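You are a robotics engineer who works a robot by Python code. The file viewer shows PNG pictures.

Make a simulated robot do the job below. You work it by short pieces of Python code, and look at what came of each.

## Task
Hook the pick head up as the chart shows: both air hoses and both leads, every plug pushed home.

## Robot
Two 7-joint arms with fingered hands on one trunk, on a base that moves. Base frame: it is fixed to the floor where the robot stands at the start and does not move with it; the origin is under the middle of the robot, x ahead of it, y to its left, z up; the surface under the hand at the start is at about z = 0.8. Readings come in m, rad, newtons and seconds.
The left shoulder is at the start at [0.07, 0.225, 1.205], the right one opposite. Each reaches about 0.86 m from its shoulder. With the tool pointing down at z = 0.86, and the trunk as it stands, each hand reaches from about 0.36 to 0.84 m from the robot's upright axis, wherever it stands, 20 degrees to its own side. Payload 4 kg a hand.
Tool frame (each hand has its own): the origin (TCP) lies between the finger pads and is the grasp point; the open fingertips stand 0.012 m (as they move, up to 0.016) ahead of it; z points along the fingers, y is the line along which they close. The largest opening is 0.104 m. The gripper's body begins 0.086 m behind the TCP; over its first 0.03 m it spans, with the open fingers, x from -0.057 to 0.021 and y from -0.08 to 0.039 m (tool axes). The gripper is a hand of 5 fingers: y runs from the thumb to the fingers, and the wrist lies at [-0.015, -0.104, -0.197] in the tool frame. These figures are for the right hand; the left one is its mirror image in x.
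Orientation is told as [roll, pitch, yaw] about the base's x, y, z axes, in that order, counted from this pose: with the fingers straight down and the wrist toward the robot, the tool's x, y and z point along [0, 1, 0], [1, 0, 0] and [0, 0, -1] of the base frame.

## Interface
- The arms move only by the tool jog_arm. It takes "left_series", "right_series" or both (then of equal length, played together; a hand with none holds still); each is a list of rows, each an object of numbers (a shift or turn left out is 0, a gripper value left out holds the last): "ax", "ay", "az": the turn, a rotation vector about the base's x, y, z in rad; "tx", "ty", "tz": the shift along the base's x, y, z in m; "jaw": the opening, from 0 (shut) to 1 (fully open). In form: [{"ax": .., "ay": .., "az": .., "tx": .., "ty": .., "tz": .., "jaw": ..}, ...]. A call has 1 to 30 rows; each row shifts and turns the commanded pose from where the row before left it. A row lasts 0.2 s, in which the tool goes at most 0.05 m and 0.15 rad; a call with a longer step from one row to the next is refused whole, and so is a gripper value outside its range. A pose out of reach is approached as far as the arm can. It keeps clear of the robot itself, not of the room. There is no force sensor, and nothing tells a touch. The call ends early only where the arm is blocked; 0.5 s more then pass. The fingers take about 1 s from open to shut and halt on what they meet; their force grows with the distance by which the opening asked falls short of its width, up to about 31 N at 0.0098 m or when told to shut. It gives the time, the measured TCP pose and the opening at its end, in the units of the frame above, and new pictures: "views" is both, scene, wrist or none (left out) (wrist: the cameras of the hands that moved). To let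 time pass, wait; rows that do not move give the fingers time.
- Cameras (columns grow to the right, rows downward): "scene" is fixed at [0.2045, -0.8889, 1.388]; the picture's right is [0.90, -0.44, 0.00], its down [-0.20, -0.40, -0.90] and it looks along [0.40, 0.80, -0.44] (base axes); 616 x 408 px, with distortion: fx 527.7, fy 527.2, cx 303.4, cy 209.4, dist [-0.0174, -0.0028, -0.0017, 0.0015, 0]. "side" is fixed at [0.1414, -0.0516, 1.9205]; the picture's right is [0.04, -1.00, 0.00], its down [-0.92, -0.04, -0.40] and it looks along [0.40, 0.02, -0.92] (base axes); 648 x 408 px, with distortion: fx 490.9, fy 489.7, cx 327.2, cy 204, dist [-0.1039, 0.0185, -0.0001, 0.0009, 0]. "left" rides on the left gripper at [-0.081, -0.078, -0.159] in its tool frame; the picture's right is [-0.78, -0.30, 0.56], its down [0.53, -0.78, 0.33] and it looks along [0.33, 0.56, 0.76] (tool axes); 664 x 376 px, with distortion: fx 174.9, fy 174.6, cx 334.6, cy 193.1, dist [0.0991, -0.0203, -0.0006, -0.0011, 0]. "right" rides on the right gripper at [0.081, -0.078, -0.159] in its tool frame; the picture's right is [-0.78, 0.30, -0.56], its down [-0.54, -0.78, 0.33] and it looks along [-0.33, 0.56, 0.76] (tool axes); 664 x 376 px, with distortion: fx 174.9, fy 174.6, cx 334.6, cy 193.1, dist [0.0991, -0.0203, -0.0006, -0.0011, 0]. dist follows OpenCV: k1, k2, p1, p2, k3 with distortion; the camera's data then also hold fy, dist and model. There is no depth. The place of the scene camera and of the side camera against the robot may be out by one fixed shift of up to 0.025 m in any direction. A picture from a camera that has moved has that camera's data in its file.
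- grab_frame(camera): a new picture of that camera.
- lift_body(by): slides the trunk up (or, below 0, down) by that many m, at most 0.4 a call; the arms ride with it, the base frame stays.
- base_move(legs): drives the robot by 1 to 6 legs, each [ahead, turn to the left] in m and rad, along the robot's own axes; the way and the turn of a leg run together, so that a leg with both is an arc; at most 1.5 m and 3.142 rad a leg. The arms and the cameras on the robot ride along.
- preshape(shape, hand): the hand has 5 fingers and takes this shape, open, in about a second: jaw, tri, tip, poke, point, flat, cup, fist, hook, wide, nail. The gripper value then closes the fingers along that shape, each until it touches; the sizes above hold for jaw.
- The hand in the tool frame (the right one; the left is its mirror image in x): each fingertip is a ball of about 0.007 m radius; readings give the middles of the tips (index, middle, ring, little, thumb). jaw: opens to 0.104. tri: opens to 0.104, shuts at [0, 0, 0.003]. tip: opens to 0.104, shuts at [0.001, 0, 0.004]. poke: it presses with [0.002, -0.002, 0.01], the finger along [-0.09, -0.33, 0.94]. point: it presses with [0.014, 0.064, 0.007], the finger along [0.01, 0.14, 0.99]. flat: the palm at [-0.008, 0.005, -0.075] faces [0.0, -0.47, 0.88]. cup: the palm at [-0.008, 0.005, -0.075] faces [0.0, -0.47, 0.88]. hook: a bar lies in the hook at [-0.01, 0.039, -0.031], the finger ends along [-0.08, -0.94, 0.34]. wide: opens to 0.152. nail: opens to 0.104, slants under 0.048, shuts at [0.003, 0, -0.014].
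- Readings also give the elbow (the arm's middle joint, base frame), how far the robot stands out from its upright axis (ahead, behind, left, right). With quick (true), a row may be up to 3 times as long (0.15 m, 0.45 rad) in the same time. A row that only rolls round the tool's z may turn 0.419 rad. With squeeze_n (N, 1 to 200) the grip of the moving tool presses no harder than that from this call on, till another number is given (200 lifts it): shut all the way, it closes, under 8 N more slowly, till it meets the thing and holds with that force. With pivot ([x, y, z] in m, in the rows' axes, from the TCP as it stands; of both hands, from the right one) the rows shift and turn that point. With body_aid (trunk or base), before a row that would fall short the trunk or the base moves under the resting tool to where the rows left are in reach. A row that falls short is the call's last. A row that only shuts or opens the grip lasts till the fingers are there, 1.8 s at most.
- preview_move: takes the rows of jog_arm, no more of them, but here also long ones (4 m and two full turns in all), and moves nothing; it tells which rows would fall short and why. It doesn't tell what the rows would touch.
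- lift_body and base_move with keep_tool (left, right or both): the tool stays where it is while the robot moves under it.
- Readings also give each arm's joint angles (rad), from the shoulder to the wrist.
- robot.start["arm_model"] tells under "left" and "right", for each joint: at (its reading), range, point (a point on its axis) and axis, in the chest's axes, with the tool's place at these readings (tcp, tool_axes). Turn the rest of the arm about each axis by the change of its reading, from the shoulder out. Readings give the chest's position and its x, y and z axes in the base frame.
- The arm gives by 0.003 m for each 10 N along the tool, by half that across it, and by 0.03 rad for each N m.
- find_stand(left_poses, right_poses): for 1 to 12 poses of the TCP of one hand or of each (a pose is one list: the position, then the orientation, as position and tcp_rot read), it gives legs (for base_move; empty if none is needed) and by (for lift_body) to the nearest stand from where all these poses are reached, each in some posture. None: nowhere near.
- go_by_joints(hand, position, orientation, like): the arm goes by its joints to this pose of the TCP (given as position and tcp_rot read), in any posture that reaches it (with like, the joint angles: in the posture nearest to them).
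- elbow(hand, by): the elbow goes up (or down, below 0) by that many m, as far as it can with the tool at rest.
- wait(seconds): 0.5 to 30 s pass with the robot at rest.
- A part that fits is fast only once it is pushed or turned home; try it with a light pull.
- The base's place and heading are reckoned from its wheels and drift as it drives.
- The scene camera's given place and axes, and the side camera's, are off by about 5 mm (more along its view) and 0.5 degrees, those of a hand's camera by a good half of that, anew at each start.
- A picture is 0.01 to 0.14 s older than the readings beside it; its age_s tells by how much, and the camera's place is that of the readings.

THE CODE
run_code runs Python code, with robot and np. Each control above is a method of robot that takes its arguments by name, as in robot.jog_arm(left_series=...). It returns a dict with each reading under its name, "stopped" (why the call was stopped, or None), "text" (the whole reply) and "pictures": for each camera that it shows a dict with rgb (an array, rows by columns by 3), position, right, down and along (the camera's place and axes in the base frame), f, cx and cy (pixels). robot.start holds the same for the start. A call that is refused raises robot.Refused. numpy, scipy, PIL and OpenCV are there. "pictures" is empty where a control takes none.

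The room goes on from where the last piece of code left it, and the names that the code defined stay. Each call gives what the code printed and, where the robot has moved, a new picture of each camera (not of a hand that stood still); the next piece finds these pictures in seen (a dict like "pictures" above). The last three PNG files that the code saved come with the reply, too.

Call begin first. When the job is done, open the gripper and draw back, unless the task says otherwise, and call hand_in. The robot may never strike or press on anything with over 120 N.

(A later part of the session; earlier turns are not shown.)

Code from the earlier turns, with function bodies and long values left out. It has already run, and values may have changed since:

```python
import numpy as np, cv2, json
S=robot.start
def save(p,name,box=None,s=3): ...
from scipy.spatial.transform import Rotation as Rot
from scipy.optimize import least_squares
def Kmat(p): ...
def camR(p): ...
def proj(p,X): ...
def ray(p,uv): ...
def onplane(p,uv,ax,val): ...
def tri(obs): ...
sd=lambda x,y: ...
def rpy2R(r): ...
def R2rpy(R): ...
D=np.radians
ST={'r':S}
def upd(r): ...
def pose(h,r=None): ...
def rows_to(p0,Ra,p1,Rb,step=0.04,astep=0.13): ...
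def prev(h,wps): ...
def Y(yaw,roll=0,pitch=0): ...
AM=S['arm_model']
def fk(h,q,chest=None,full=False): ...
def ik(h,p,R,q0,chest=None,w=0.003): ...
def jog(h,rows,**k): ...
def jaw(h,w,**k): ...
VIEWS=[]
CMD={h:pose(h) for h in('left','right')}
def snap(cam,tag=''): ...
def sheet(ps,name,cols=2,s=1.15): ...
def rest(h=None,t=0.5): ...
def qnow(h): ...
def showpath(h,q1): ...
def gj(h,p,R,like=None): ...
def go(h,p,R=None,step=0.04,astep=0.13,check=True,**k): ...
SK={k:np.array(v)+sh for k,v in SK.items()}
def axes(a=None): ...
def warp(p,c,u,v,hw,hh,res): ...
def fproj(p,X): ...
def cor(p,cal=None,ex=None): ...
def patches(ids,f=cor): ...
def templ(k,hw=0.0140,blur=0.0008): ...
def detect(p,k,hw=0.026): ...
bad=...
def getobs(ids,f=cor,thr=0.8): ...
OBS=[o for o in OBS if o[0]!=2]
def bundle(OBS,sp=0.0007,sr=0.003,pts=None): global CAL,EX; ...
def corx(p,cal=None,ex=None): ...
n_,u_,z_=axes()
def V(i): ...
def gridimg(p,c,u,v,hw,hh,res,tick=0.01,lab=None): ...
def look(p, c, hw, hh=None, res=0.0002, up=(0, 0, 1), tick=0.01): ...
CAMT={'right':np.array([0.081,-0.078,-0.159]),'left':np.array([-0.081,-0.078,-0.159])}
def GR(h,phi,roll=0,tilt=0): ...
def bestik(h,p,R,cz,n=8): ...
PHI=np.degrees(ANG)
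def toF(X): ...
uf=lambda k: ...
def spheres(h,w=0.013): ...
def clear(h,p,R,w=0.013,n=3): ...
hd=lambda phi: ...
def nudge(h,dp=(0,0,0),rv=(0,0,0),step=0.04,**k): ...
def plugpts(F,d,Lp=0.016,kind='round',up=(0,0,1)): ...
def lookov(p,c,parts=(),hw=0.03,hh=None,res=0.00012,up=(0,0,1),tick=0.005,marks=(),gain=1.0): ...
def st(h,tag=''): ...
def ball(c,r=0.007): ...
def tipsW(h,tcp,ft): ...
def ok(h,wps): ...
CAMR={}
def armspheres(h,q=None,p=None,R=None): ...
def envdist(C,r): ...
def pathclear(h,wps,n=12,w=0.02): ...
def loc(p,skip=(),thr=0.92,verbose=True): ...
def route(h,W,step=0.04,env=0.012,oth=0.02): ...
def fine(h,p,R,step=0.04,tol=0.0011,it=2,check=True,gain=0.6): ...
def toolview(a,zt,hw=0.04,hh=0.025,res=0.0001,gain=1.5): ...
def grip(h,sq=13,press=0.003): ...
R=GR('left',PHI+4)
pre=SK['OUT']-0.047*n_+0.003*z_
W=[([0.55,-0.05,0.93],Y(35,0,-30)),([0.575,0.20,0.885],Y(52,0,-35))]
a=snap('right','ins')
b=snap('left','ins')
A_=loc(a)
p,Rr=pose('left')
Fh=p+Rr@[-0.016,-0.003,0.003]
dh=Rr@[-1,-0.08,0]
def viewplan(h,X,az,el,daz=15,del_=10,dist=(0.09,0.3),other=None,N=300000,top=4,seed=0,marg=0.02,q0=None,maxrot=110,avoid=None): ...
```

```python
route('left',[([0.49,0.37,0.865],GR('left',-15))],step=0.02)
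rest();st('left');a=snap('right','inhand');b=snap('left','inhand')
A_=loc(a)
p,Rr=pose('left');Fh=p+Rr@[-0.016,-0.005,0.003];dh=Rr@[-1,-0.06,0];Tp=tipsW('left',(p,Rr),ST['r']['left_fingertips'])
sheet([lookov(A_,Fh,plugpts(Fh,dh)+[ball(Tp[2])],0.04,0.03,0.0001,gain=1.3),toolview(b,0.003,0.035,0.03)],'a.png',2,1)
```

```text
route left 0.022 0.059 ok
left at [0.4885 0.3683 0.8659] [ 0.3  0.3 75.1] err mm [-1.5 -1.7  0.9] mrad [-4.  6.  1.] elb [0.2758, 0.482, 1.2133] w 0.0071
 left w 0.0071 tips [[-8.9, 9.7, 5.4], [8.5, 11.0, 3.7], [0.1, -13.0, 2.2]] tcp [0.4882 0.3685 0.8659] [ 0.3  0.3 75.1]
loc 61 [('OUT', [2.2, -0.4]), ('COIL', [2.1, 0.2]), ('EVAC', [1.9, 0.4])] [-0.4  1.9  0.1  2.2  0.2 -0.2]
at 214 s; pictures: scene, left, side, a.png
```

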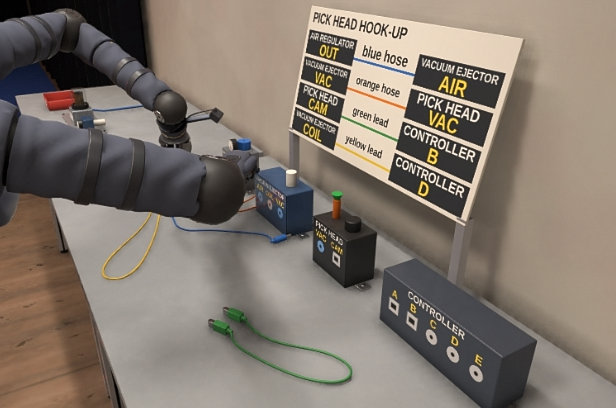

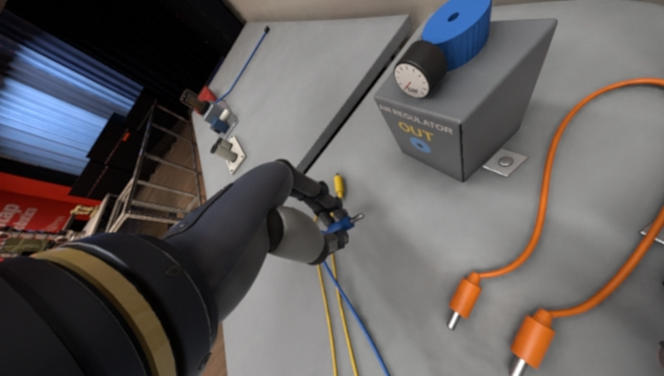

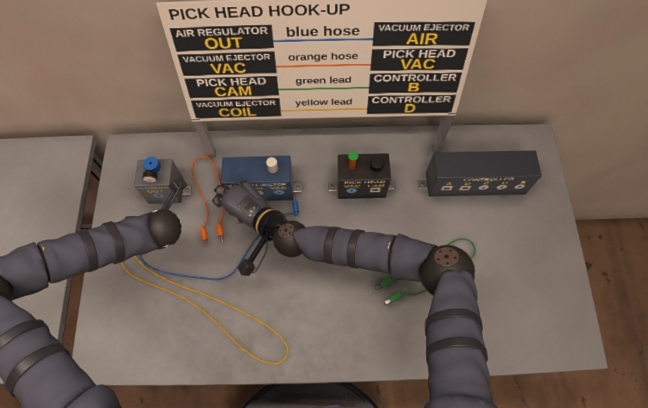

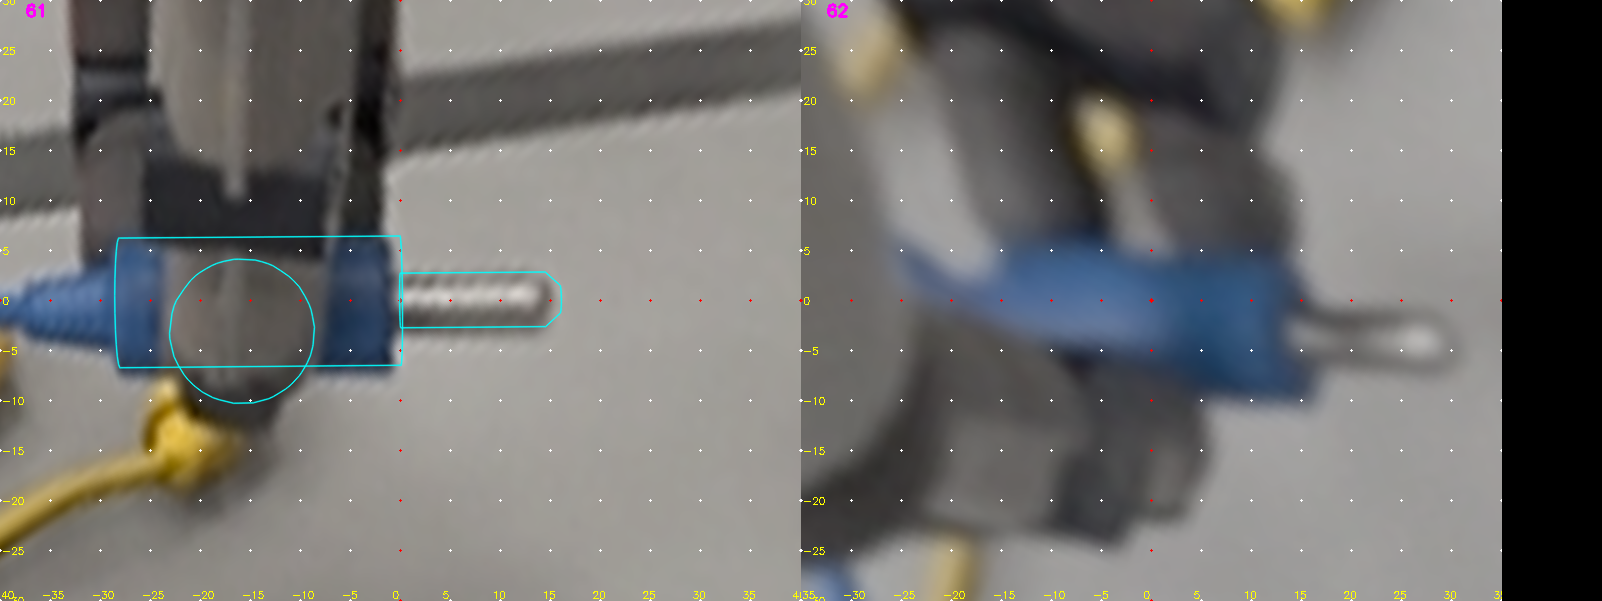

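```python
for h in('left','right'):
    T=[];Q=[]
    for v in VIEWS:
        if v['cam']==h and 'tcp' in v:
            p,R=v['tcp'];T.append(R.T@(v['position']-p));Q.append(Rot.from_matrix(camR(v)@R@CAMR[h].T).as_rotvec())
            if v['id']>44:print(h,v['id'],(T[-1]*1000).round(1),(Q[-1]*1000).round(1))
    T=np.array(T);Q=np.array(Q);print(h,np.median(T,0)*1000,T.std(0)*1000,np.median(Q,0)*1000,Q.std(0)*1000)
    CAMT[h]=np.median(T,0);CAMR[h]=Rot.from_rotvec(np.median(Q,0)).as_matrix()@CAMR[h]
```

```text
left 46 [ -82.   -77.1 -159.9] [ 1.4  5.2 -1.7]
left 56 [ -82.   -79.3 -159.2] [ 0.3  2.5 -2.6]
left 57 [ -80.5  -78.5 -158.5] [-1.3  2.7 -3.8]
left 60 [ -79.6  -80.9 -159.8] [-1.7 -1.1 -0.4]
left 62 [ -80.4  -79.6 -160.6] [-1.7  1.5 -2.3]
left [ -81.2833  -78.7698 -159.6144] [0.8242 1.0692 0.7615] [-0.6306  1.5311 -1.034 ] [0.9085 1.872  1.2428]
right 47 [  83.2  -79.8 -157.9] [-4.2 -1.2 -0.5]
right 49 [  82.1  -78.4 -158.8] [-4.2 -0.4  1.1]
right 50 [  82.1  -78.4 -158.7] [-4.2 -0.4  1.3]
right 51 [  81.4  -80.9 -159.3] [-4.5 -0.   0.4]
right 52 [  82.3  -78.2 -158.5] [-3.5 -1.4  1.2]
right 53 [  80.6  -76.8 -158.7] [-3.9 -1.4  3.3]
right 54 [  80.6  -76.6 -158.8] [-3.7 -1.2  3.3]
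right 59 [  80.1  -76.6 -156.8] [-4.3 -0.5  0.3]
right 61 [  80.4  -78.6 -157.4] [-3.5 -1.2  1.9]
right [  81.4839  -77.8941 -158.6615] [0.8379 1.123  0.9601] [-3.6922 -0.5149  1.4997] [0.9557 1.3039 1.2075]
at 214 s; pictures: none, as the robot has not moved
```

```python
def fuse(v):
    if v.get('fused') or v['cam'] not in('left','right'):return
    h=v['cam'];p,R=v.get('tcp') or pose(h,S)
    Rc=camR(v).T@CAMR[h];pc=v['position']-Rc@CAMT[h]
    Rm=Rot.from_matrix([R,Rc]).mean().as_matrix();pm=0.55*p+0.45*pc
    v['tcp_raw']=(p,R);v['tcpc']=(pc,Rc);v['tcp']=(pm,Rm)
    v['position']=pm+Rm@CAMT[h];v['right'],v['down'],v['along']=CAMR[h]@Rm.T;v['fused']=True
for v in VIEWS:fuse(v)
_snap=snap
def snap(cam,tag=''):
    p=_snap(cam,tag);fuse(p)
    if cam in('left','right'):p['tips']=np.array(ST['r'][cam+'_fingertips'])
    return p
bad|={(35,'C'),(59,'AIR'),(61,'AIR'),(32,'A')}
new=getobs([31,32,33,34,35,46,52,53,59,62],f=lambda v:corx(v),thr=0.93)
OBS2=[o for o in OBS if o[0] not in(0,1)]+new
r=bundle(OBS2,sp=0.0005,sr=0.0015)
```

```text
31 right  PVAC:0.99 CAM:0.98
32 right  EVAC:0.95 PVAC:0.99 CAM:0.99
33 right  PVAC:0.99 CAM:0.98 A:0.96 B:0.95 C:0.97 D:0.96 E:0.95
34 right  AIR:0.96 COIL:0.93 EVAC:0.96 PVAC:0.99 CAM:0.99
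35 right  AIR:0.97 COIL:0.94 EVAC:0.96 PVAC:0.99 CAM:0.99 A:0.97 B:0.97
46 left  OUT:0.98 AIR:0.96 COIL:0.95 EVAC:0.98
52 right  EVAC:0.96 PVAC:0.96
53 right  COIL:0.94 EVAC:0.96 PVAC:0.99 CAM:0.98
59 right  OUT:0.98 EVAC:0.96
62 left 
px rms 0.03737338462129753
scene [  0.9   3.  -11.1  -0.9  -1.6  -0.5] [4.8 1.  4.4 4.1 3.5 6. ]
side [  2.3   5.9 -14.5   0.   -3.6  -1.1] [6.2 2.7 3.  5.9 2.1 0.7]
left [ 1.7  1.2  1.8  0.5  0.9 -0.6] [0.7 0.6 0.4 1.7 1.8 1. ]
right [ 4.4  0.7 -0.5  1.  -1.7 -1.1] [0.5 0.4 0.4 0.9 0.9 0.7]
A [ 0.6543 -0.3139  0.8499] [0.38 0.32 0.6 ]
AIR [0.6198 0.185  0.8504] [0.29 0.31 0.55]
B [ 0.6575 -0.3588  0.8497] [0.4  0.33 0.61]
C [ 0.6606 -0.4038  0.8497] [0.43 0.35 0.62]
CAM [ 0.6425 -0.1423  0.85  ] [0.28 0.31 0.56]
COIL [0.6233 0.135  0.8504] [0.27 0.3  0.54]
D [ 0.6638 -0.4487  0.8496] [0.49 0.39 0.66]
E [ 0.6669 -0.4935  0.8496] [0.53 0.44 0.69]
EVAC [0.6266 0.0851 0.8504] [0.27 0.29 0.55]
OUT [0.6067 0.374  0.8503] [0.32 0.36 0.59]
PVAC [ 0.6386 -0.0863  0.85  ] [0.26 0.3  0.55]
ex rms [0.26 0.33 0.28 0.62 0.35 0.5 ]
at 214 s; pictures: none, as the robot has not moved
```

```python
ZT=0.8023;ZP=ZT+0.0066
def both(h,tag='inhand',skip=(),scene=False):
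    o='left' if h=='right' else 'right'
    rest();own=snap(h,tag);ob=snap(o,tag);loc(ob,skip=skip)
    return own,ob
def inW(own,Ft,dt):
    p,R=own['tcp'];return p+R@np.array(Ft),R@np.array(dt)/np.linalg.norm(dt)
def ownov(own,Ft,dt,Lp=0.016,kind='round',upv=(0,0,-1),hw=0.03,hh=0.02,res=0.00008,gain=1.5):
    h=own['cam'];q=cor(own);p,R=own['tcp'];sg=1 if h=='right' else -1
    q['rgb']=(255*(q['rgb']/255.)**(1/gain)).astype(np.uint8)
    Fw,dw=inW(own,Ft,dt);u=sg*R[:,0];v=-sg*R[:,1]
    W=gridimg(q,Fw,u,v,hw,hh,res,0.005);H,Wd=W.shape[:2];nz=R[:,2]
    for Pt in plugpts(Fw,dw,Lp,kind,R@np.array(upv,float)):
        r=Pt-q['position'];Xp=q['position']+r*(((Fw-q['position'])@nz)/(r@nz))[:,None]-Fw
        px=np.c_[Wd//2+Xp@u/res,H//2-Xp@v/res]
        cv2.polylines(W,[cv2.convexHull((px*16).astype(np.int32))],True,(0,255,255),1,cv2.LINE_AA,4)
    return W
def showhand(own,obs,Ft,dt,Lp=0.016,kind='round',upv=(0,0,-1),name='a.png',marks=(),gain=1.3):
    Fw,dw=inW(own,Ft,dt);R=own['tcp'][1]
    ims=[ownov(own,Ft,dt,Lp,kind,upv)]+[lookov(V(o['id']),Fw,plugpts(Fw,dw,Lp,kind,R@np.array(upv,float)),0.03,0.02,0.00008,gain=gain,marks=marks) for o in obs]
    sheet(ims,name,2,1)
def solvehand(own,obs,Ft,dt,picks,s=(0.016,-0.02)):
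    """picks[k]=[(da,db) offset in mm of real plug from the overlay at axial stations s] for own view then each obs; None to skip"""
    h=own['cam'];p,R=own['tcp'];sg=1 if h=='right' else -1;Fw,dw=inW(own,Ft,dt);rows=[];rhs=[]
    for view,pk in zip([own]+list(obs),picks):
        if view is own: C=cor(own)['position'];u=sg*R[:,0];v=-sg*R[:,1];nz=R[:,2]
        else:
            C=V(view['id'])['position'];nz=(Fw-C)/np.linalg.norm(Fw-C);u=np.cross(nz,[0,0,1.]);u/=np.linalg.norm(u);v=np.cross(u,nz)
        def pr(X,C=C,nz=nz,u=u,v=v):
            r=X-C;Xp=C+r*((Fw-C)@nz)/(r@nz)-Fw;return np.array([Xp@u,Xp@v])
        for si,o in zip(s,pk):
            if o is not None: rows.append((pr,si,pr(Fw+si*dw)+np.array(o)/1000))
    e1=np.cross(dw,[0,0,1.]);e1/=np.linalg.norm(e1);e2=np.cross(e1,dw)
    def f(x): return np.r_[np.concatenate([pr(Fw+x[:3]+si*(dw+x[3]*e1+x[4]*e2))-t for pr,si,t in rows])/0.0003,x[:3]/0.005,x[3:]/0.15]
    r=least_squares(f,np.zeros(5),x_scale=0.001);x=r.x
    F2=R.T@(Fw+x[:3]-p);d2=R.T@(dw+x[3]*e1+x[4]*e2);d2/=np.linalg.norm(d2)
    print('Ft',(F2*1000).round(1),'dt',d2.round(3),'res',(r.fun[:-5]*0.3).round(2));return F2,d2
own,ob=both('left')
Ft=np.array([-0.0155,-0.004,0.004]);dt=np.array([-1,-0.06,0.])
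showhand(own,[ob],Ft,dt)
```

```text
loc 64 [('OUT', [1.0, 0.3]), ('COIL', [0.5, 0.6]), ('EVAC', [0.2, 0.7])] [-0.6  0.4 -0.2  1.   0.5 -0.8]
at 214 s; pictures: scene, side, a.png
```

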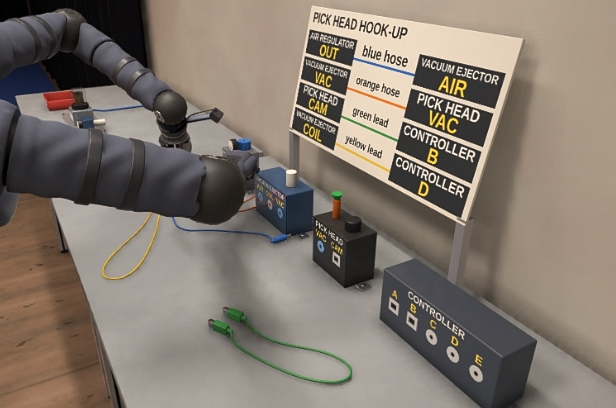

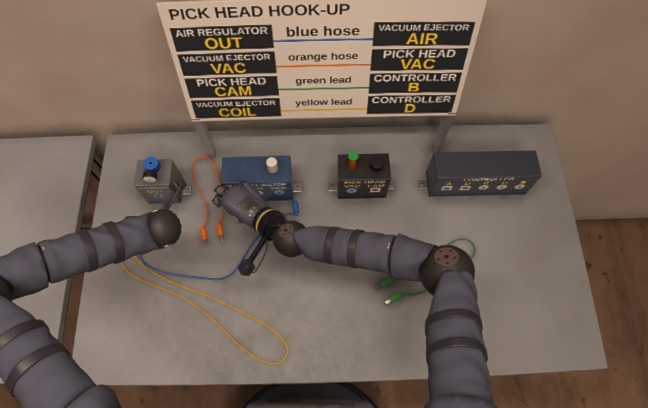

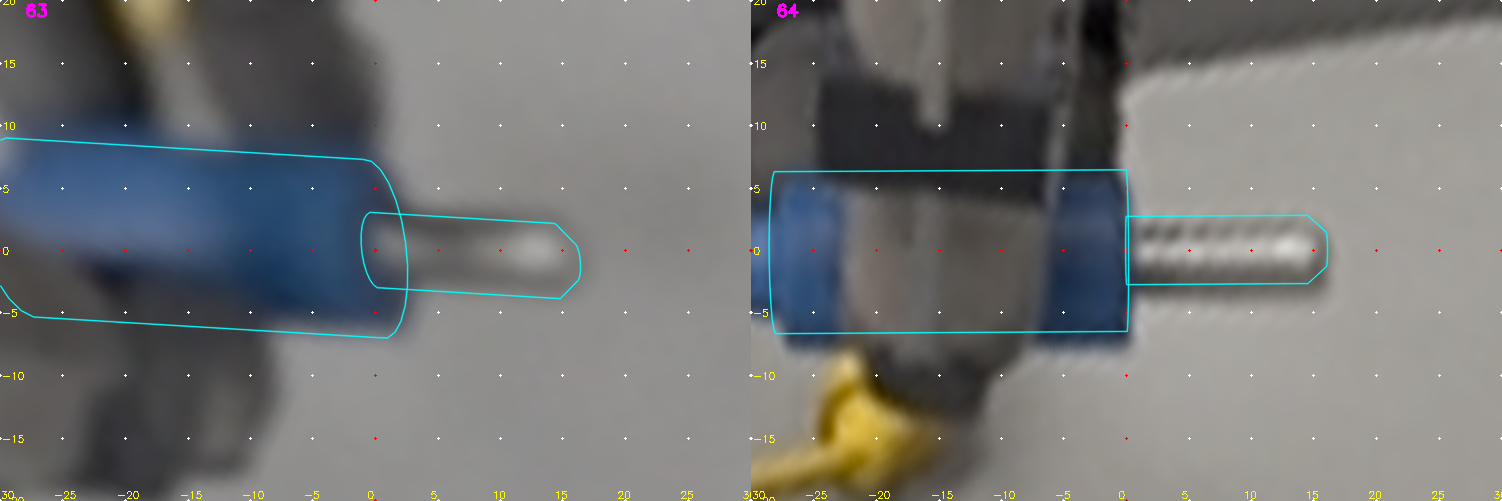

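```python
Ft,dt=solvehand(own,[ob],Ft,dt,[[(0,0.5),(0,1.2)],[(0.3,-0.7),(0.3,-1.0)]])
def inspose(h,k,Ft,dt,gap,roll=0):
    """TCP pose with the plug's shoulder gap m in front of socket k"""
    R=GR(h,PHI,roll);d=R@dt;ax=np.cross(d,n_);R=Rot.from_rotvec(ax/np.linalg.norm(ax)*np.arcsin(np.linalg.norm(ax))).as_matrix()@R
    return SK[k]-gap*n_-R@Ft,R
def report(own,k,Ft,dt,Lp=0.016):
    Fw,dw=inW(own,Ft,dt);tip=Fw+Lp*dw-SK[k]
    print('tip rel socket (along,right,up) mm',(np.array([tip@n_,tip@u_,tip[2]])*1000).round(1),'dir (right,up) deg',np.degrees([dw@u_,dw[2]]).round(1),'shoulder gap',round(-(Fw-SK[k])@n_*1000,1))
p,R=inspose('left','OUT',Ft,dt,0.035);print(p,np.degrees(R2rpy(R)))
fine('left',p,R,step=0.02)
p,R=inspose('left','OUT',Ft,dt,0.020);fine('left',p,R,step=0.006)
own,ob=both('left','ins');report(own,'OUT',Ft,dt);st('left')
showhand(own,[ob],Ft,dt,marks=[SK['OUT']],gain=1.6)
```

```text
Ft [-15.4  -2.8   5.1] dt [-0.997 -0.081 -0.008] res [ 0.21 -0.11  0.63 -0.22 -0.53  0.15 -0.34  0.47]
[0.5562 0.3721 0.8555] [ 0.4819 -0.0195 98.5687]
left fine [0.5558 0.3715 0.8571] err [-0.4 -0.6  1.6] [-5.  3.  2.] elb [0.3328, 0.4255, 1.1967]
left fine [0.5714 0.3736 0.8565] err [0.2 0.4 1. ] [ 3. -1. -9.] elb [0.3377, 0.4166, 1.195]
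loc 66 [('COIL', [0.5, 0.6]), ('EVAC', [0.2, 0.7])] [-0.6  0.4 -0.1  1.   0.5 -1.1]
tip rel socket (along,right,up) mm [-4.3 -0.2  0. ] dir (right,up) deg [0.5 0. ] shoulder gap 20.3
 left w 0.0077 tips [[-8.6, 9.0, 4.3], [8.1, 9.5, 2.6], [0.1, -13.0, 2.2]] tcp [0.5714 0.3735 0.8565] [ 0.4 -0.2 98. ]
at 219 s; pictures: scene, left, side, a.png
```

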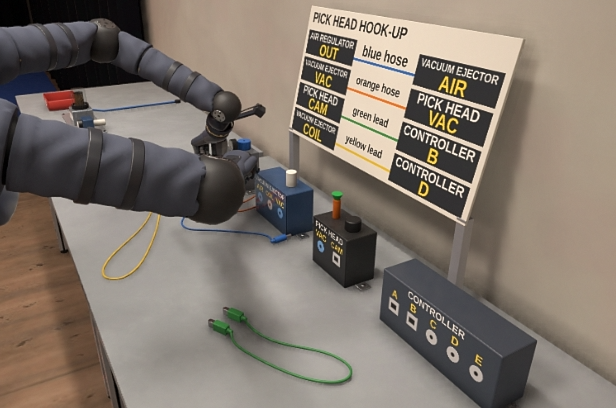

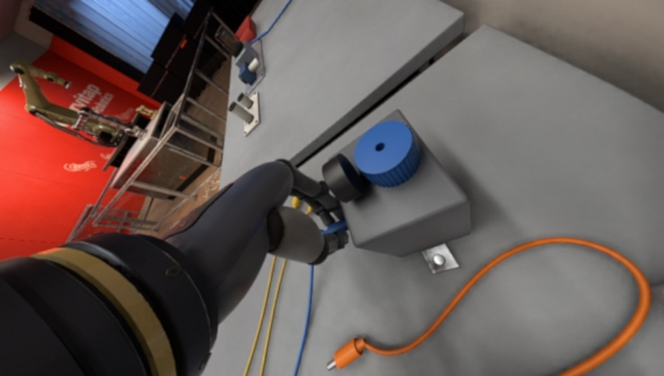

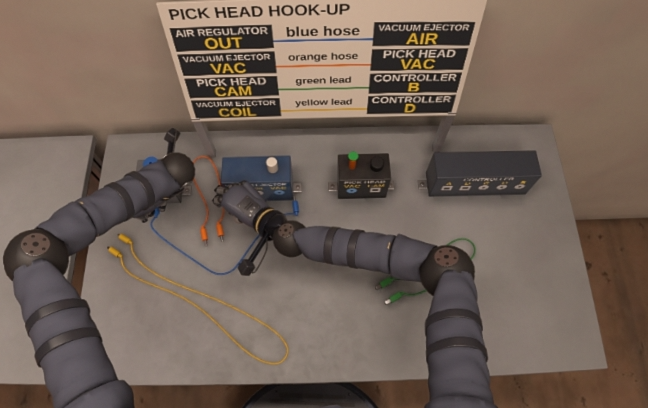

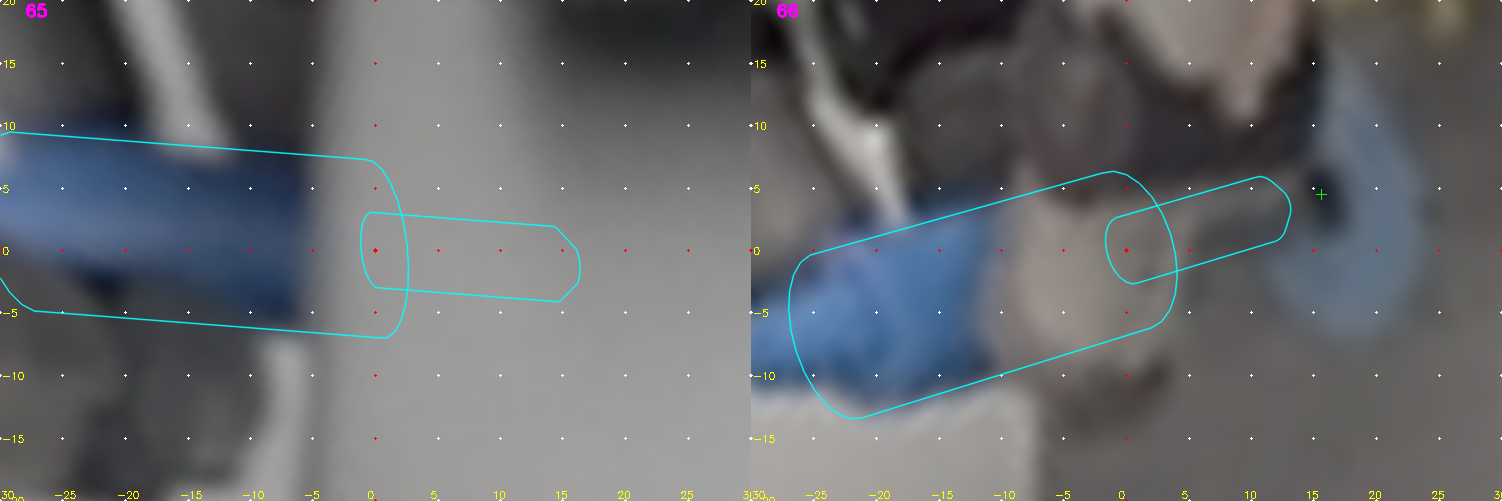

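```python
def push(h,k,Ft,dt,steps,lagmax=0.003,show=True,name='a.png',Lp=0.016,kind='round',upv=(0,0,-1),gain=1.6):
    o='left' if h=='right' else 'right';ims=[]
    for s_ in steps:
        nudge(h,np.array(s_) if np.ndim(s_) else s_*n_,step=0.003)
        p,R=pose(h);Fw=p+R@Ft-SK[k];lag=(CMD[h][0]-p)@n_
        ft=np.array(ST['r'][h+'_fingertips'])[[0,1,4]]*1000
        print('gap %.1f right %.1f up %.1f lag %.1f'%(-Fw@n_*1000,Fw@u_*1000,Fw[2]*1000,lag*1000),'rot',(Rot.from_matrix(R@CMD[h][1].T).as_rotvec()*1000).round(),'w',ST['r'][h+'_grip_width'],ft.round(1).tolist())
        if show:
            ob=snap(o,'push');EX[ob['id']]=EX.get(LASTOB['id'],np.zeros(6));
            ob2=dict(V(LASTOB['id']));ob2['rgb']=ob['rgb'];ob2['id']=ob['id']
            ims.append(lookov(ob2,SK[k]-0.018*n_,plugpts(p+R@Ft,R@dt,Lp,kind,R@np.array(upv,float)),0.035,0.02,0.00014,gain=gain,marks=[SK[k]]))
        if lag>lagmax:print('lag stop');break
    if show:sheet(ims,name,3,1)
LASTOB=ob
push('left','OUT',Ft,dt,[0.002*n_-0.0007*z_,0.003,0.003,0.003,0.003])
```

```text
gap 17.8 right -1.4 up -1.3 lag -0.3 rot [ 3.  1. -9.] w 0.0076 [[-8.6, 9.0, 4.3], [8.6, 10.9, 2.6], [0.1, -13.0, 2.2]]
gap 14.6 right 0.9 up -0.6 lag -0.4 rot [ 3.  1. -9.] w 0.0073 [[-8.6, 9.0, 4.3], [9.5, 10.1, 3.1], [0.1, -13.0, 2.2]]
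gap 11.9 right -0.9 up -0.0 lag -0.1 rot [ 3. -1. -9.] w 0.0072 [[-8.6, 9.0, 4.3], [9.5, 10.5, 2.5], [0.8, -13.4, 2.7]]
gap 8.6 right -0.1 up -0.8 lag -0.4 rot [ 3.  1. -9.] w 0.0072 [[-8.6, 9.0, 4.3], [9.5, 10.5, 2.5], [0.8, -13.4, 2.7]]
gap 5.5 right -0.9 up -0.1 lag -0.6 rot [ 2.  3. -8.] w 0.0072 [[-8.6, 9.0, 4.3], [8.4, 10.5, 3.9], [0.8, -13.4, 2.7]]
at 221 s; pictures: scene, left, side, a.png
```

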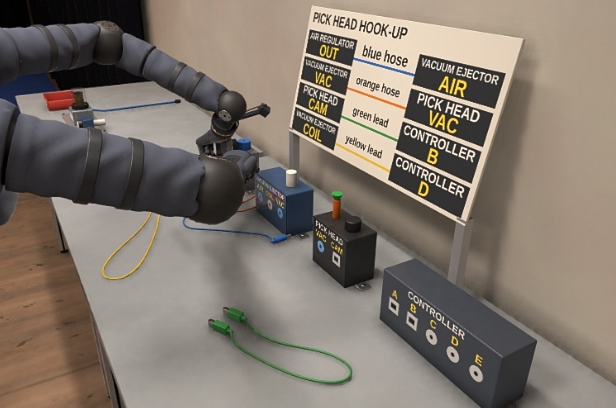

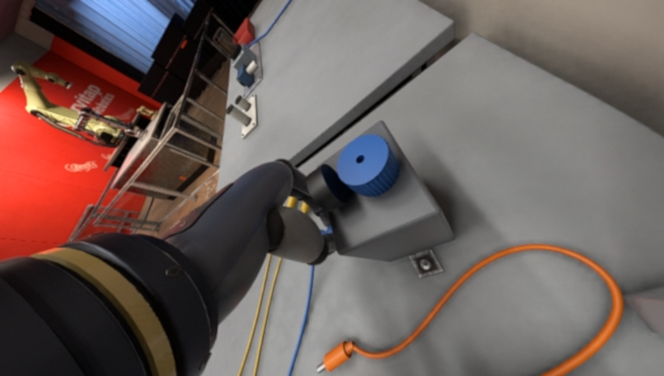

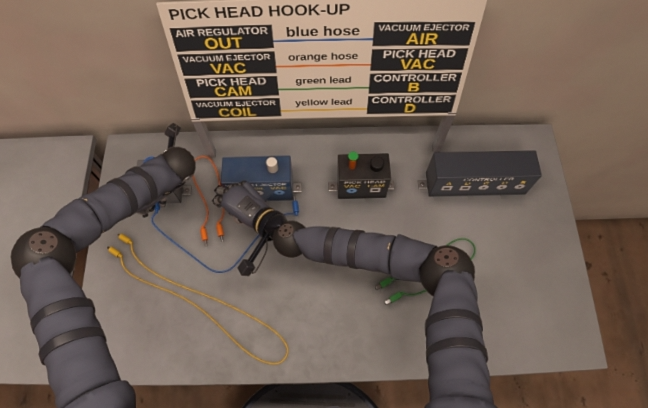

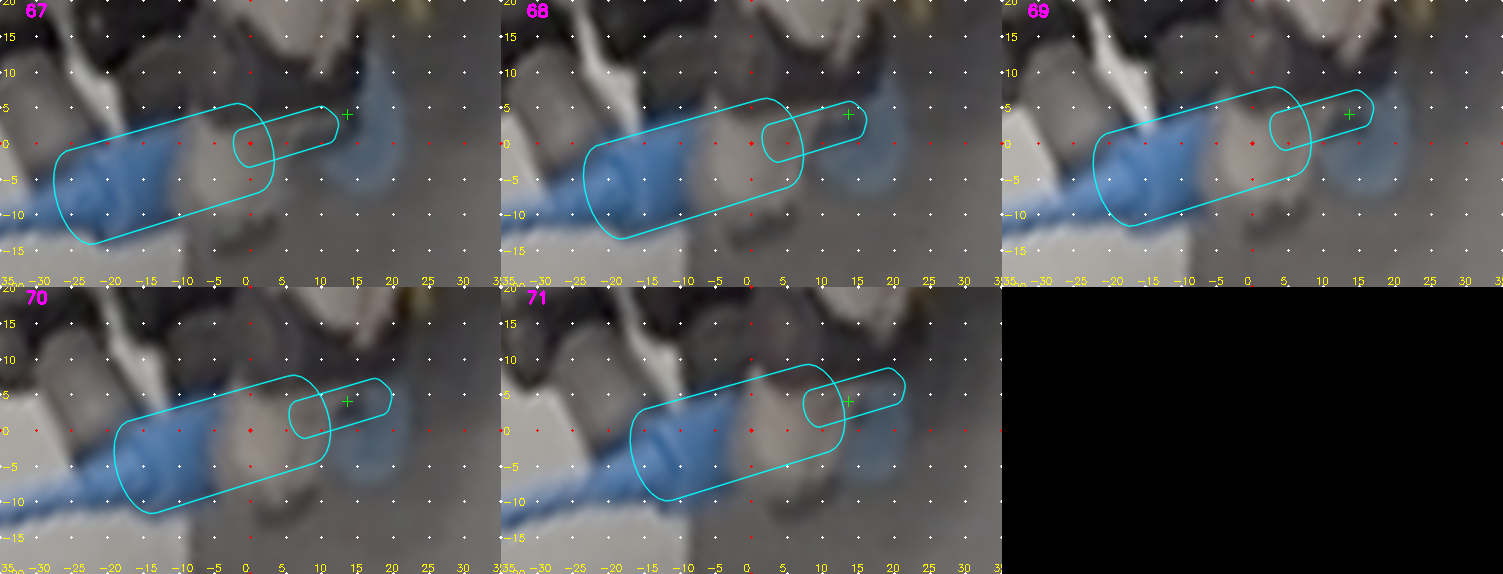

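```python
push('left','OUT',Ft,dt,[0.002]*5,lagmax=0.0025)
```

```text
gap 5.2 right 0.1 up -2.1 lag 1.2 rot [ 6.  0. -4.] w 0.0073 [[-8.6, 9.0, 4.3], [9.1, 10.6, 3.8], [0.8, -13.4, 2.7]]
gap 5.6 right 0.8 up -1.1 lag 3.6 rot [ 5.  2. -4.] w 0.0073 [[-8.6, 9.0, 4.3], [9.1, 10.6, 3.8], [0.8, -13.4, 2.7]]
lag stop
at 223 s; pictures: scene, side, a.png
```

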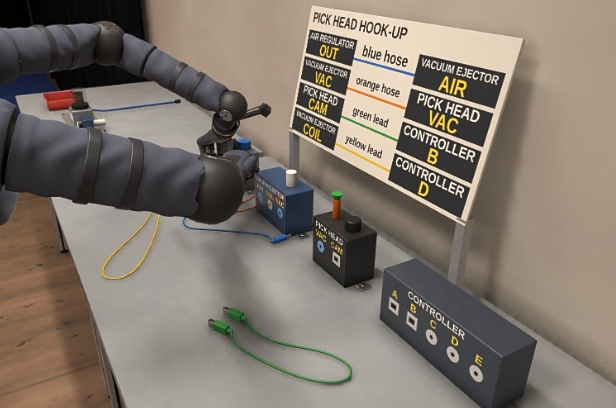

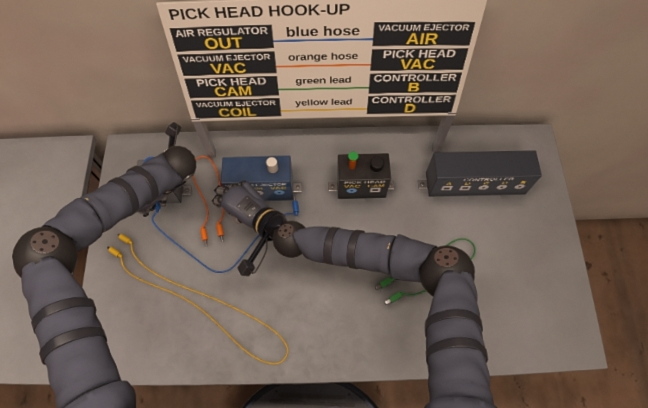

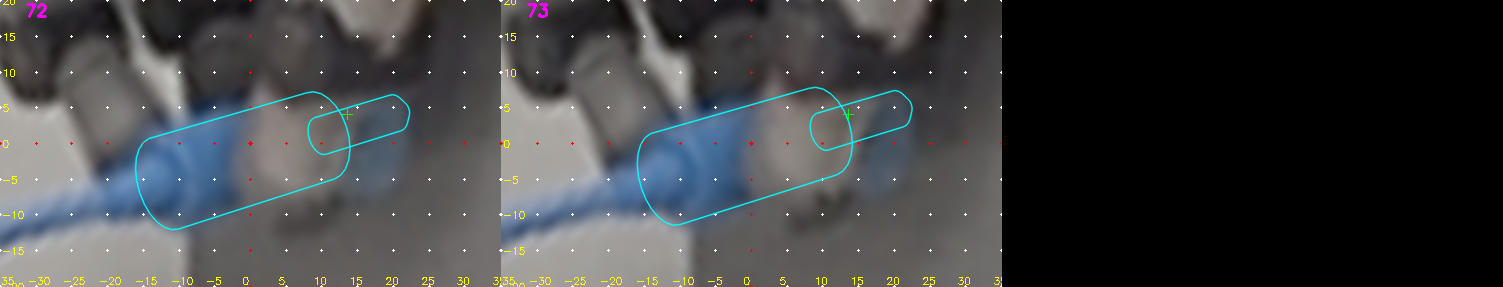

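```python
own,ob=both('left','ins');sc=snap('scene')
sheet([lookov(V(ob['id']),SK['OUT']+0.04*z_-0.01*n_,(),0.06,0.06,0.00016,gain=1.6,tick=0.01),lookov(cor(own),SK['OUT']+0.055*z_,(),0.06,0.06,0.00016,gain=1.6,tick=0.01,up=n_)],'a.png',2,1)
nudge('left',-0.003*n_);st('left')
```

```text
loc 75 [('COIL', [0.6, 0.1]), ('EVAC', [0.3, 0.1])] [-0.4  0.5  0.1  0.   0.1 -0.5]
 left w 0.0072 tips [[-8.6, 9.0, 4.3], [9.1, 10.6, 3.8], [1.2, -13.3, 2.9]] tcp [0.5852 0.3731 0.8542] [ 0.6 -0.3 98.1]
at 224 s; pictures: scene, side, a.png
```

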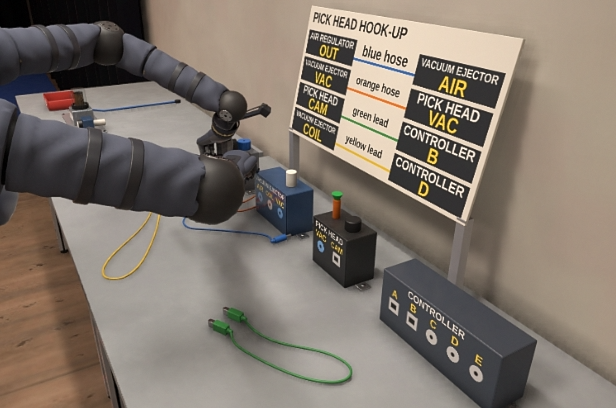

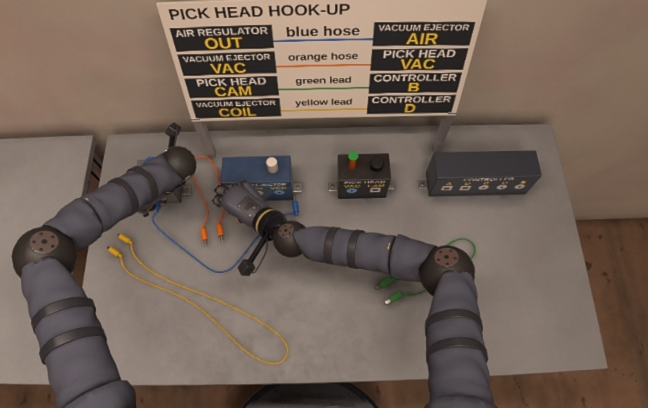

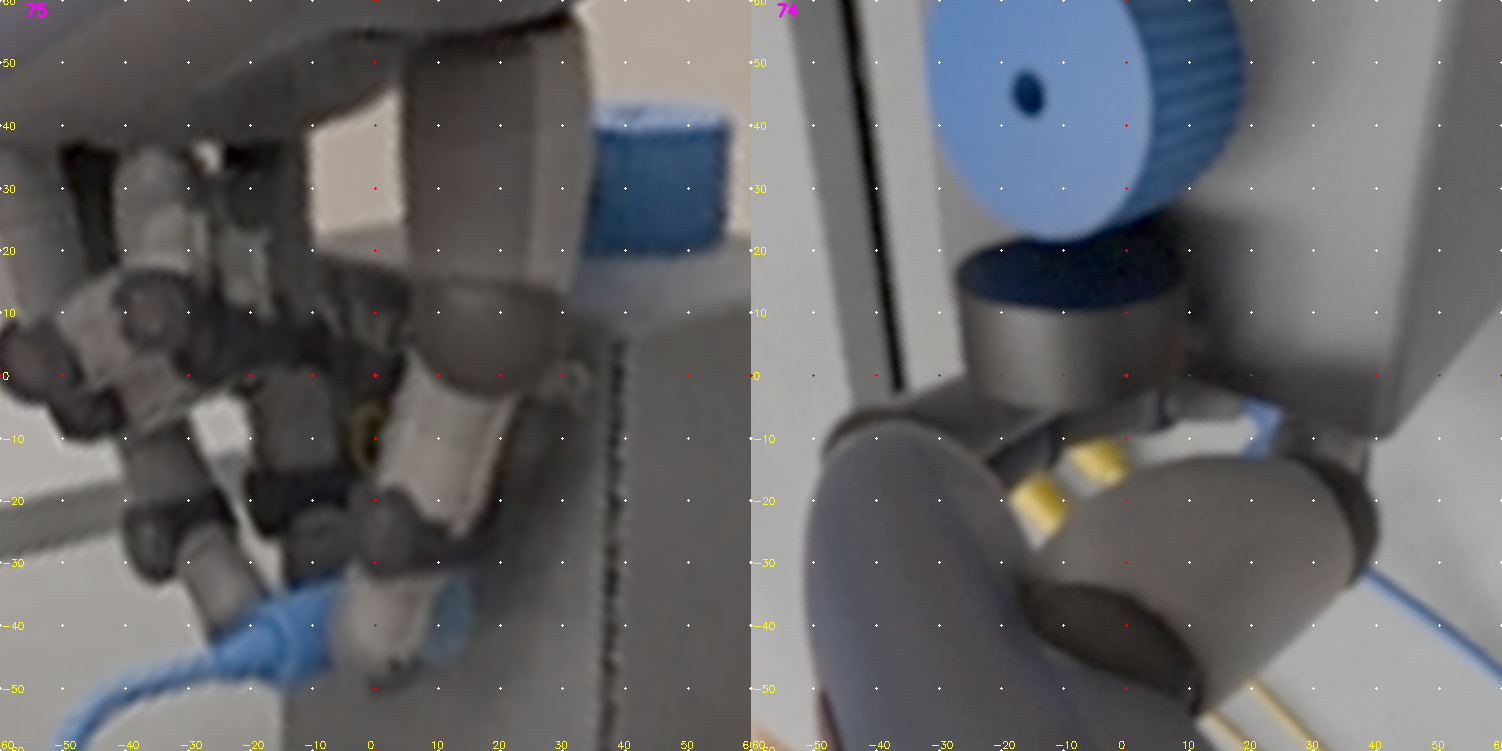

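```python
jaw('left',0.024,squeeze_n=200);st('left')
nudge('left',-0.006*n_+0.006*z_,step=0.005);nudge('left',-0.015*n_+0.03*z_,step=0.01);nudge('left',-0.04*n_+0.02*z_,step=0.02)
own,ob=both('left','chk');O_=loc(own,thr=0.9)
def chk(k,views,gap,Lp=0.016,kind='round',name='a.png',gain=1.4):
    sheet([lookov(V(v['id']),SK[k]-0.015*n_,plugpts(SK[k]-gap*n_,n_,max(gap,0.002),kind),0.03,0.02,0.00008,gain=gain,marks=[SK[k]],up=(0,0,1)) for v in views],name,2,1)
chk('OUT',[own,ob],0.004)
```

```text
left w 0.024 tips [[-9.0, 18.9, 3.1], [8.9, 19.0, 4.7], [-0.3, -20.1, 3.2]] tcp [0.5877 0.3733 0.8542] [ 0.3 -0.3 98.1]
loc 78 [('COIL', [0.7, 0.1]), ('EVAC', [0.5, 0.2])] [-0.3  0.6  0.1  0.8  0.1 -0.4]
loc 77 [] [0. 0. 0. 0. 0. 0.]
at 229 s; pictures: scene, left, side, a.png
```

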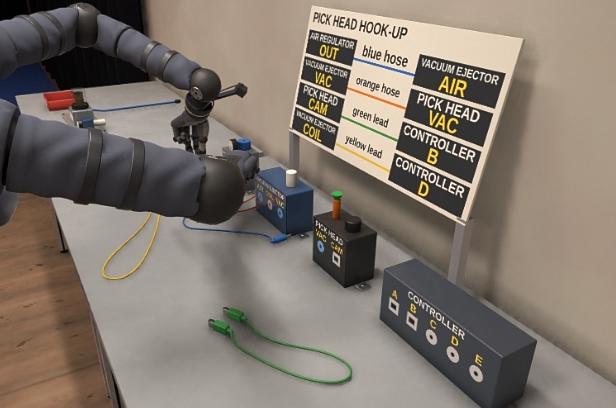

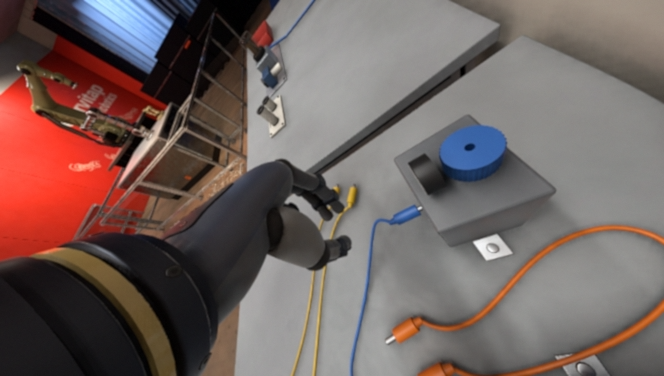

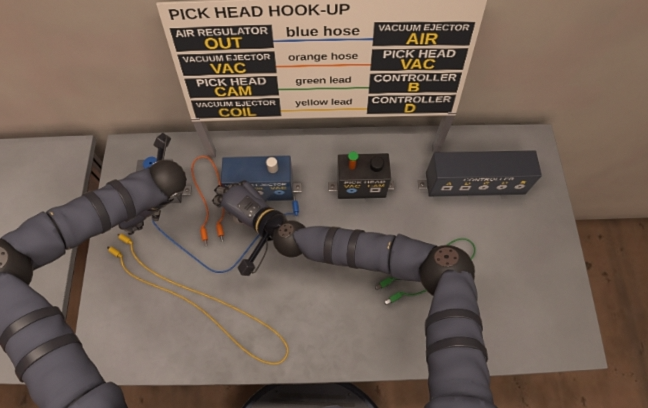

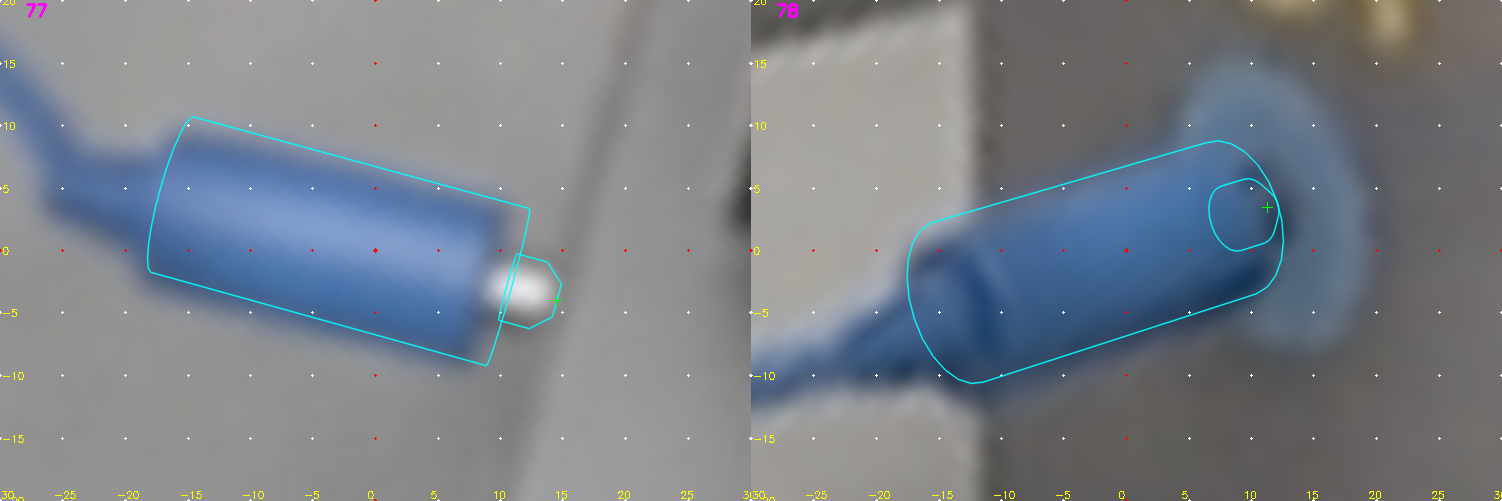

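```python
upd(robot.preshape(shape='tip',hand='left'));jaw('left',0.028)
def regrip(h,k,gap,back=0.019,tilt=15,roll=0,sq=18,zt=0.001,dy=0.0):
    R=GR(h,PHI,roll,tilt);tg=SK[k]-(gap+back)*n_-zt*R[:,2]+dy*u_-0.0005*z_
    print(clear(h,tg+gap*n_,R,0.013,3))
    fine(h,tg-0.025*R[:,2]-0.004*n_,R,step=0.02)
    fine(h,tg,R,step=0.008)
    return tg,R
tg,R=regrip('left','OUT',0.0055)
own,ob=both('left','regrip');st('left');chk('OUT',[own,ob],0.0055)
```

```text
[(3.4, 'reg', 'idx'), (14.1, 'knob', 'idx3'), (34.8, 'table', 'mid')]
left fine [0.5723 0.371  0.8748] err [ 0.7 -0.6 -0.1] [ 0. -6.  1.] elb [0.3109, 0.4497, 1.2079]
left fine [0.5822 0.3717 0.8504] err [ 0.2 -0.6 -0.4] [4. 2. 1.] elb [0.3223, 0.4396, 1.1912]
loc 80 [('COIL', [0.7, 0.1]), ('EVAC', [0.5, 0.2])] [-0.3  0.6  0.   0.7  0.1 -0.4]
 left w 0.0271 tips [[0.1, 21.2, 4.0], [8.2, -4.7, -46.6], [0.2, -22.4, 2.7]] tcp [0.5821 0.3718 0.8503] [-14.8  -0.2  94. ]
at 236 s; pictures: scene, left, side, a.png
```

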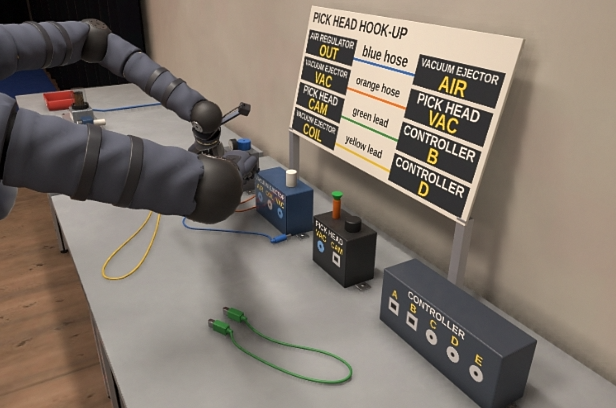

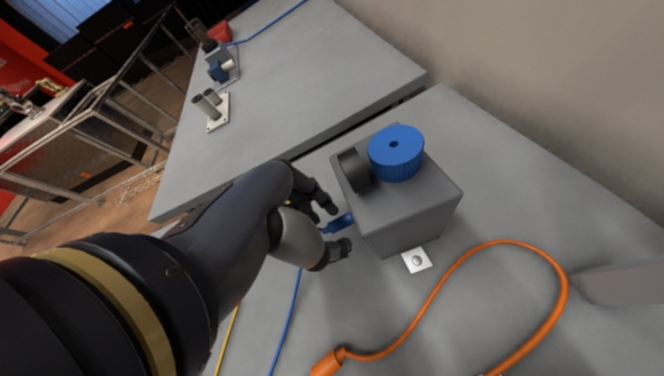

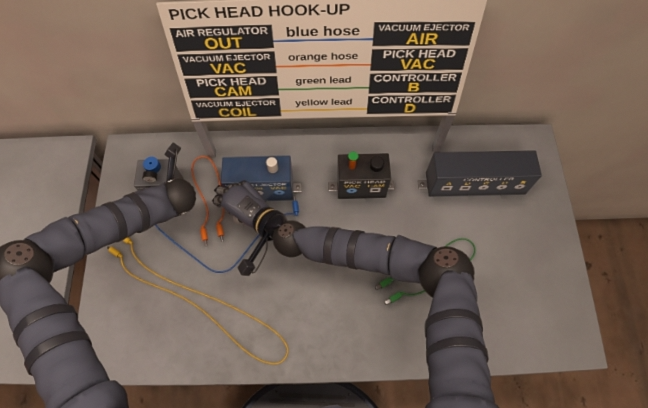

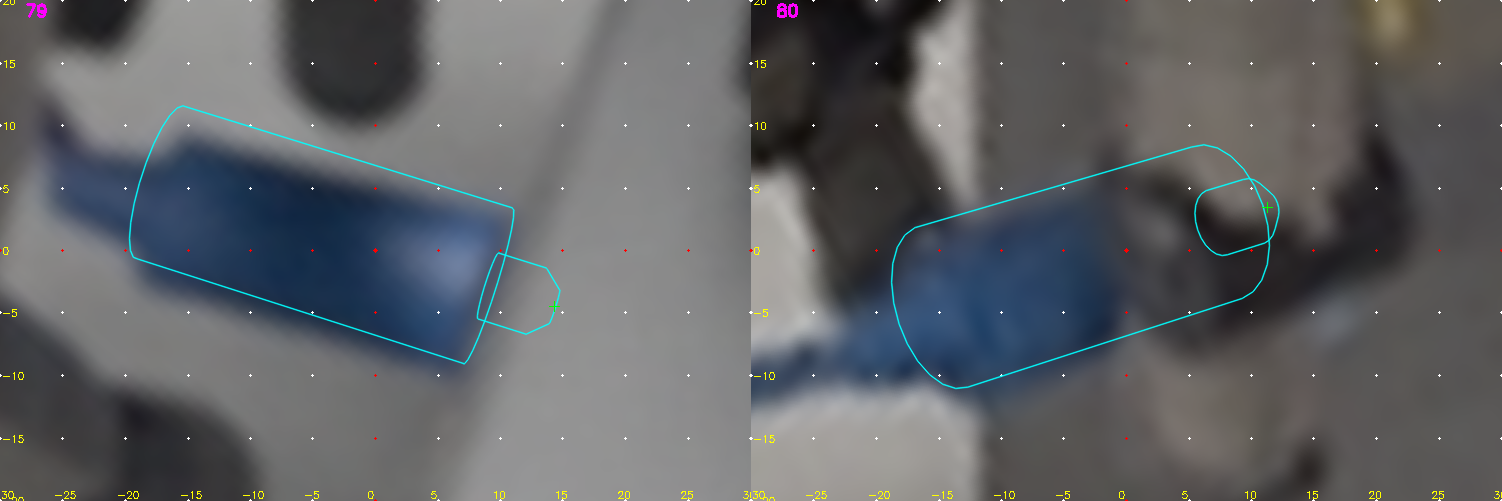

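```python
jaw('left',0,squeeze_n=5);st('left');jaw('left',0,squeeze_n=18);st('left')
p,R=pose('left');Ft2=R.T@(SK['OUT']-0.0055*n_-p);dt2=R.T@n_
LASTOB=ob
push('left','OUT',Ft2,dt2,[0.0015]*6,lagmax=0.004)
```

```text
left w 0.011 tips [[-0.7, 13.6, 3.7], [8.4, -3.3, -51.7], [-0.4, -10.8, 2.7]] tcp [0.5821 0.3718 0.8501] [-14.8  -0.2  94. ]
 left w 0.0089 tips [[-1.1, 12.3, 3.9], [7.9, -2.6, -57.2], [-0.2, -10.1, 3.4]] tcp [0.5813 0.3714 0.8503] [-14.8  -0.2  94. ]
gap 4.6 right -1.2 up 0.3 lag 1.4 rot [3. 5. 1.] w 0.0078 [[-1.1, 12.3, 3.9], [7.1, -2.2, -59.1], [1.2, -10.8, 3.4]]
gap 4.7 right -1.3 up -2.0 lag 3.0 rot [3. 7. 2.] w 0.0091 [[-3.8, 12.0, 4.0], [7.1, -2.2, -59.1], [0.0, -9.3, 2.3]]
gap 3.9 right -1.0 up -1.6 lag 3.7 rot [ 2. 10.  6.] w 0.0087 [[-1.9, 10.9, 4.0], [7.1, -2.2, -59.1], [0.9, -9.2, 1.9]]
gap 3.5 right -0.6 up -1.4 lag 4.8 rot [2. 8. 2.] w 0.0087 [[-1.0, 11.0, 4.0], [7.1, -2.2, -59.1], [0.9, -9.2, 1.9]]
lag stop
at 240 s; pictures: scene, left, side, a.png
```

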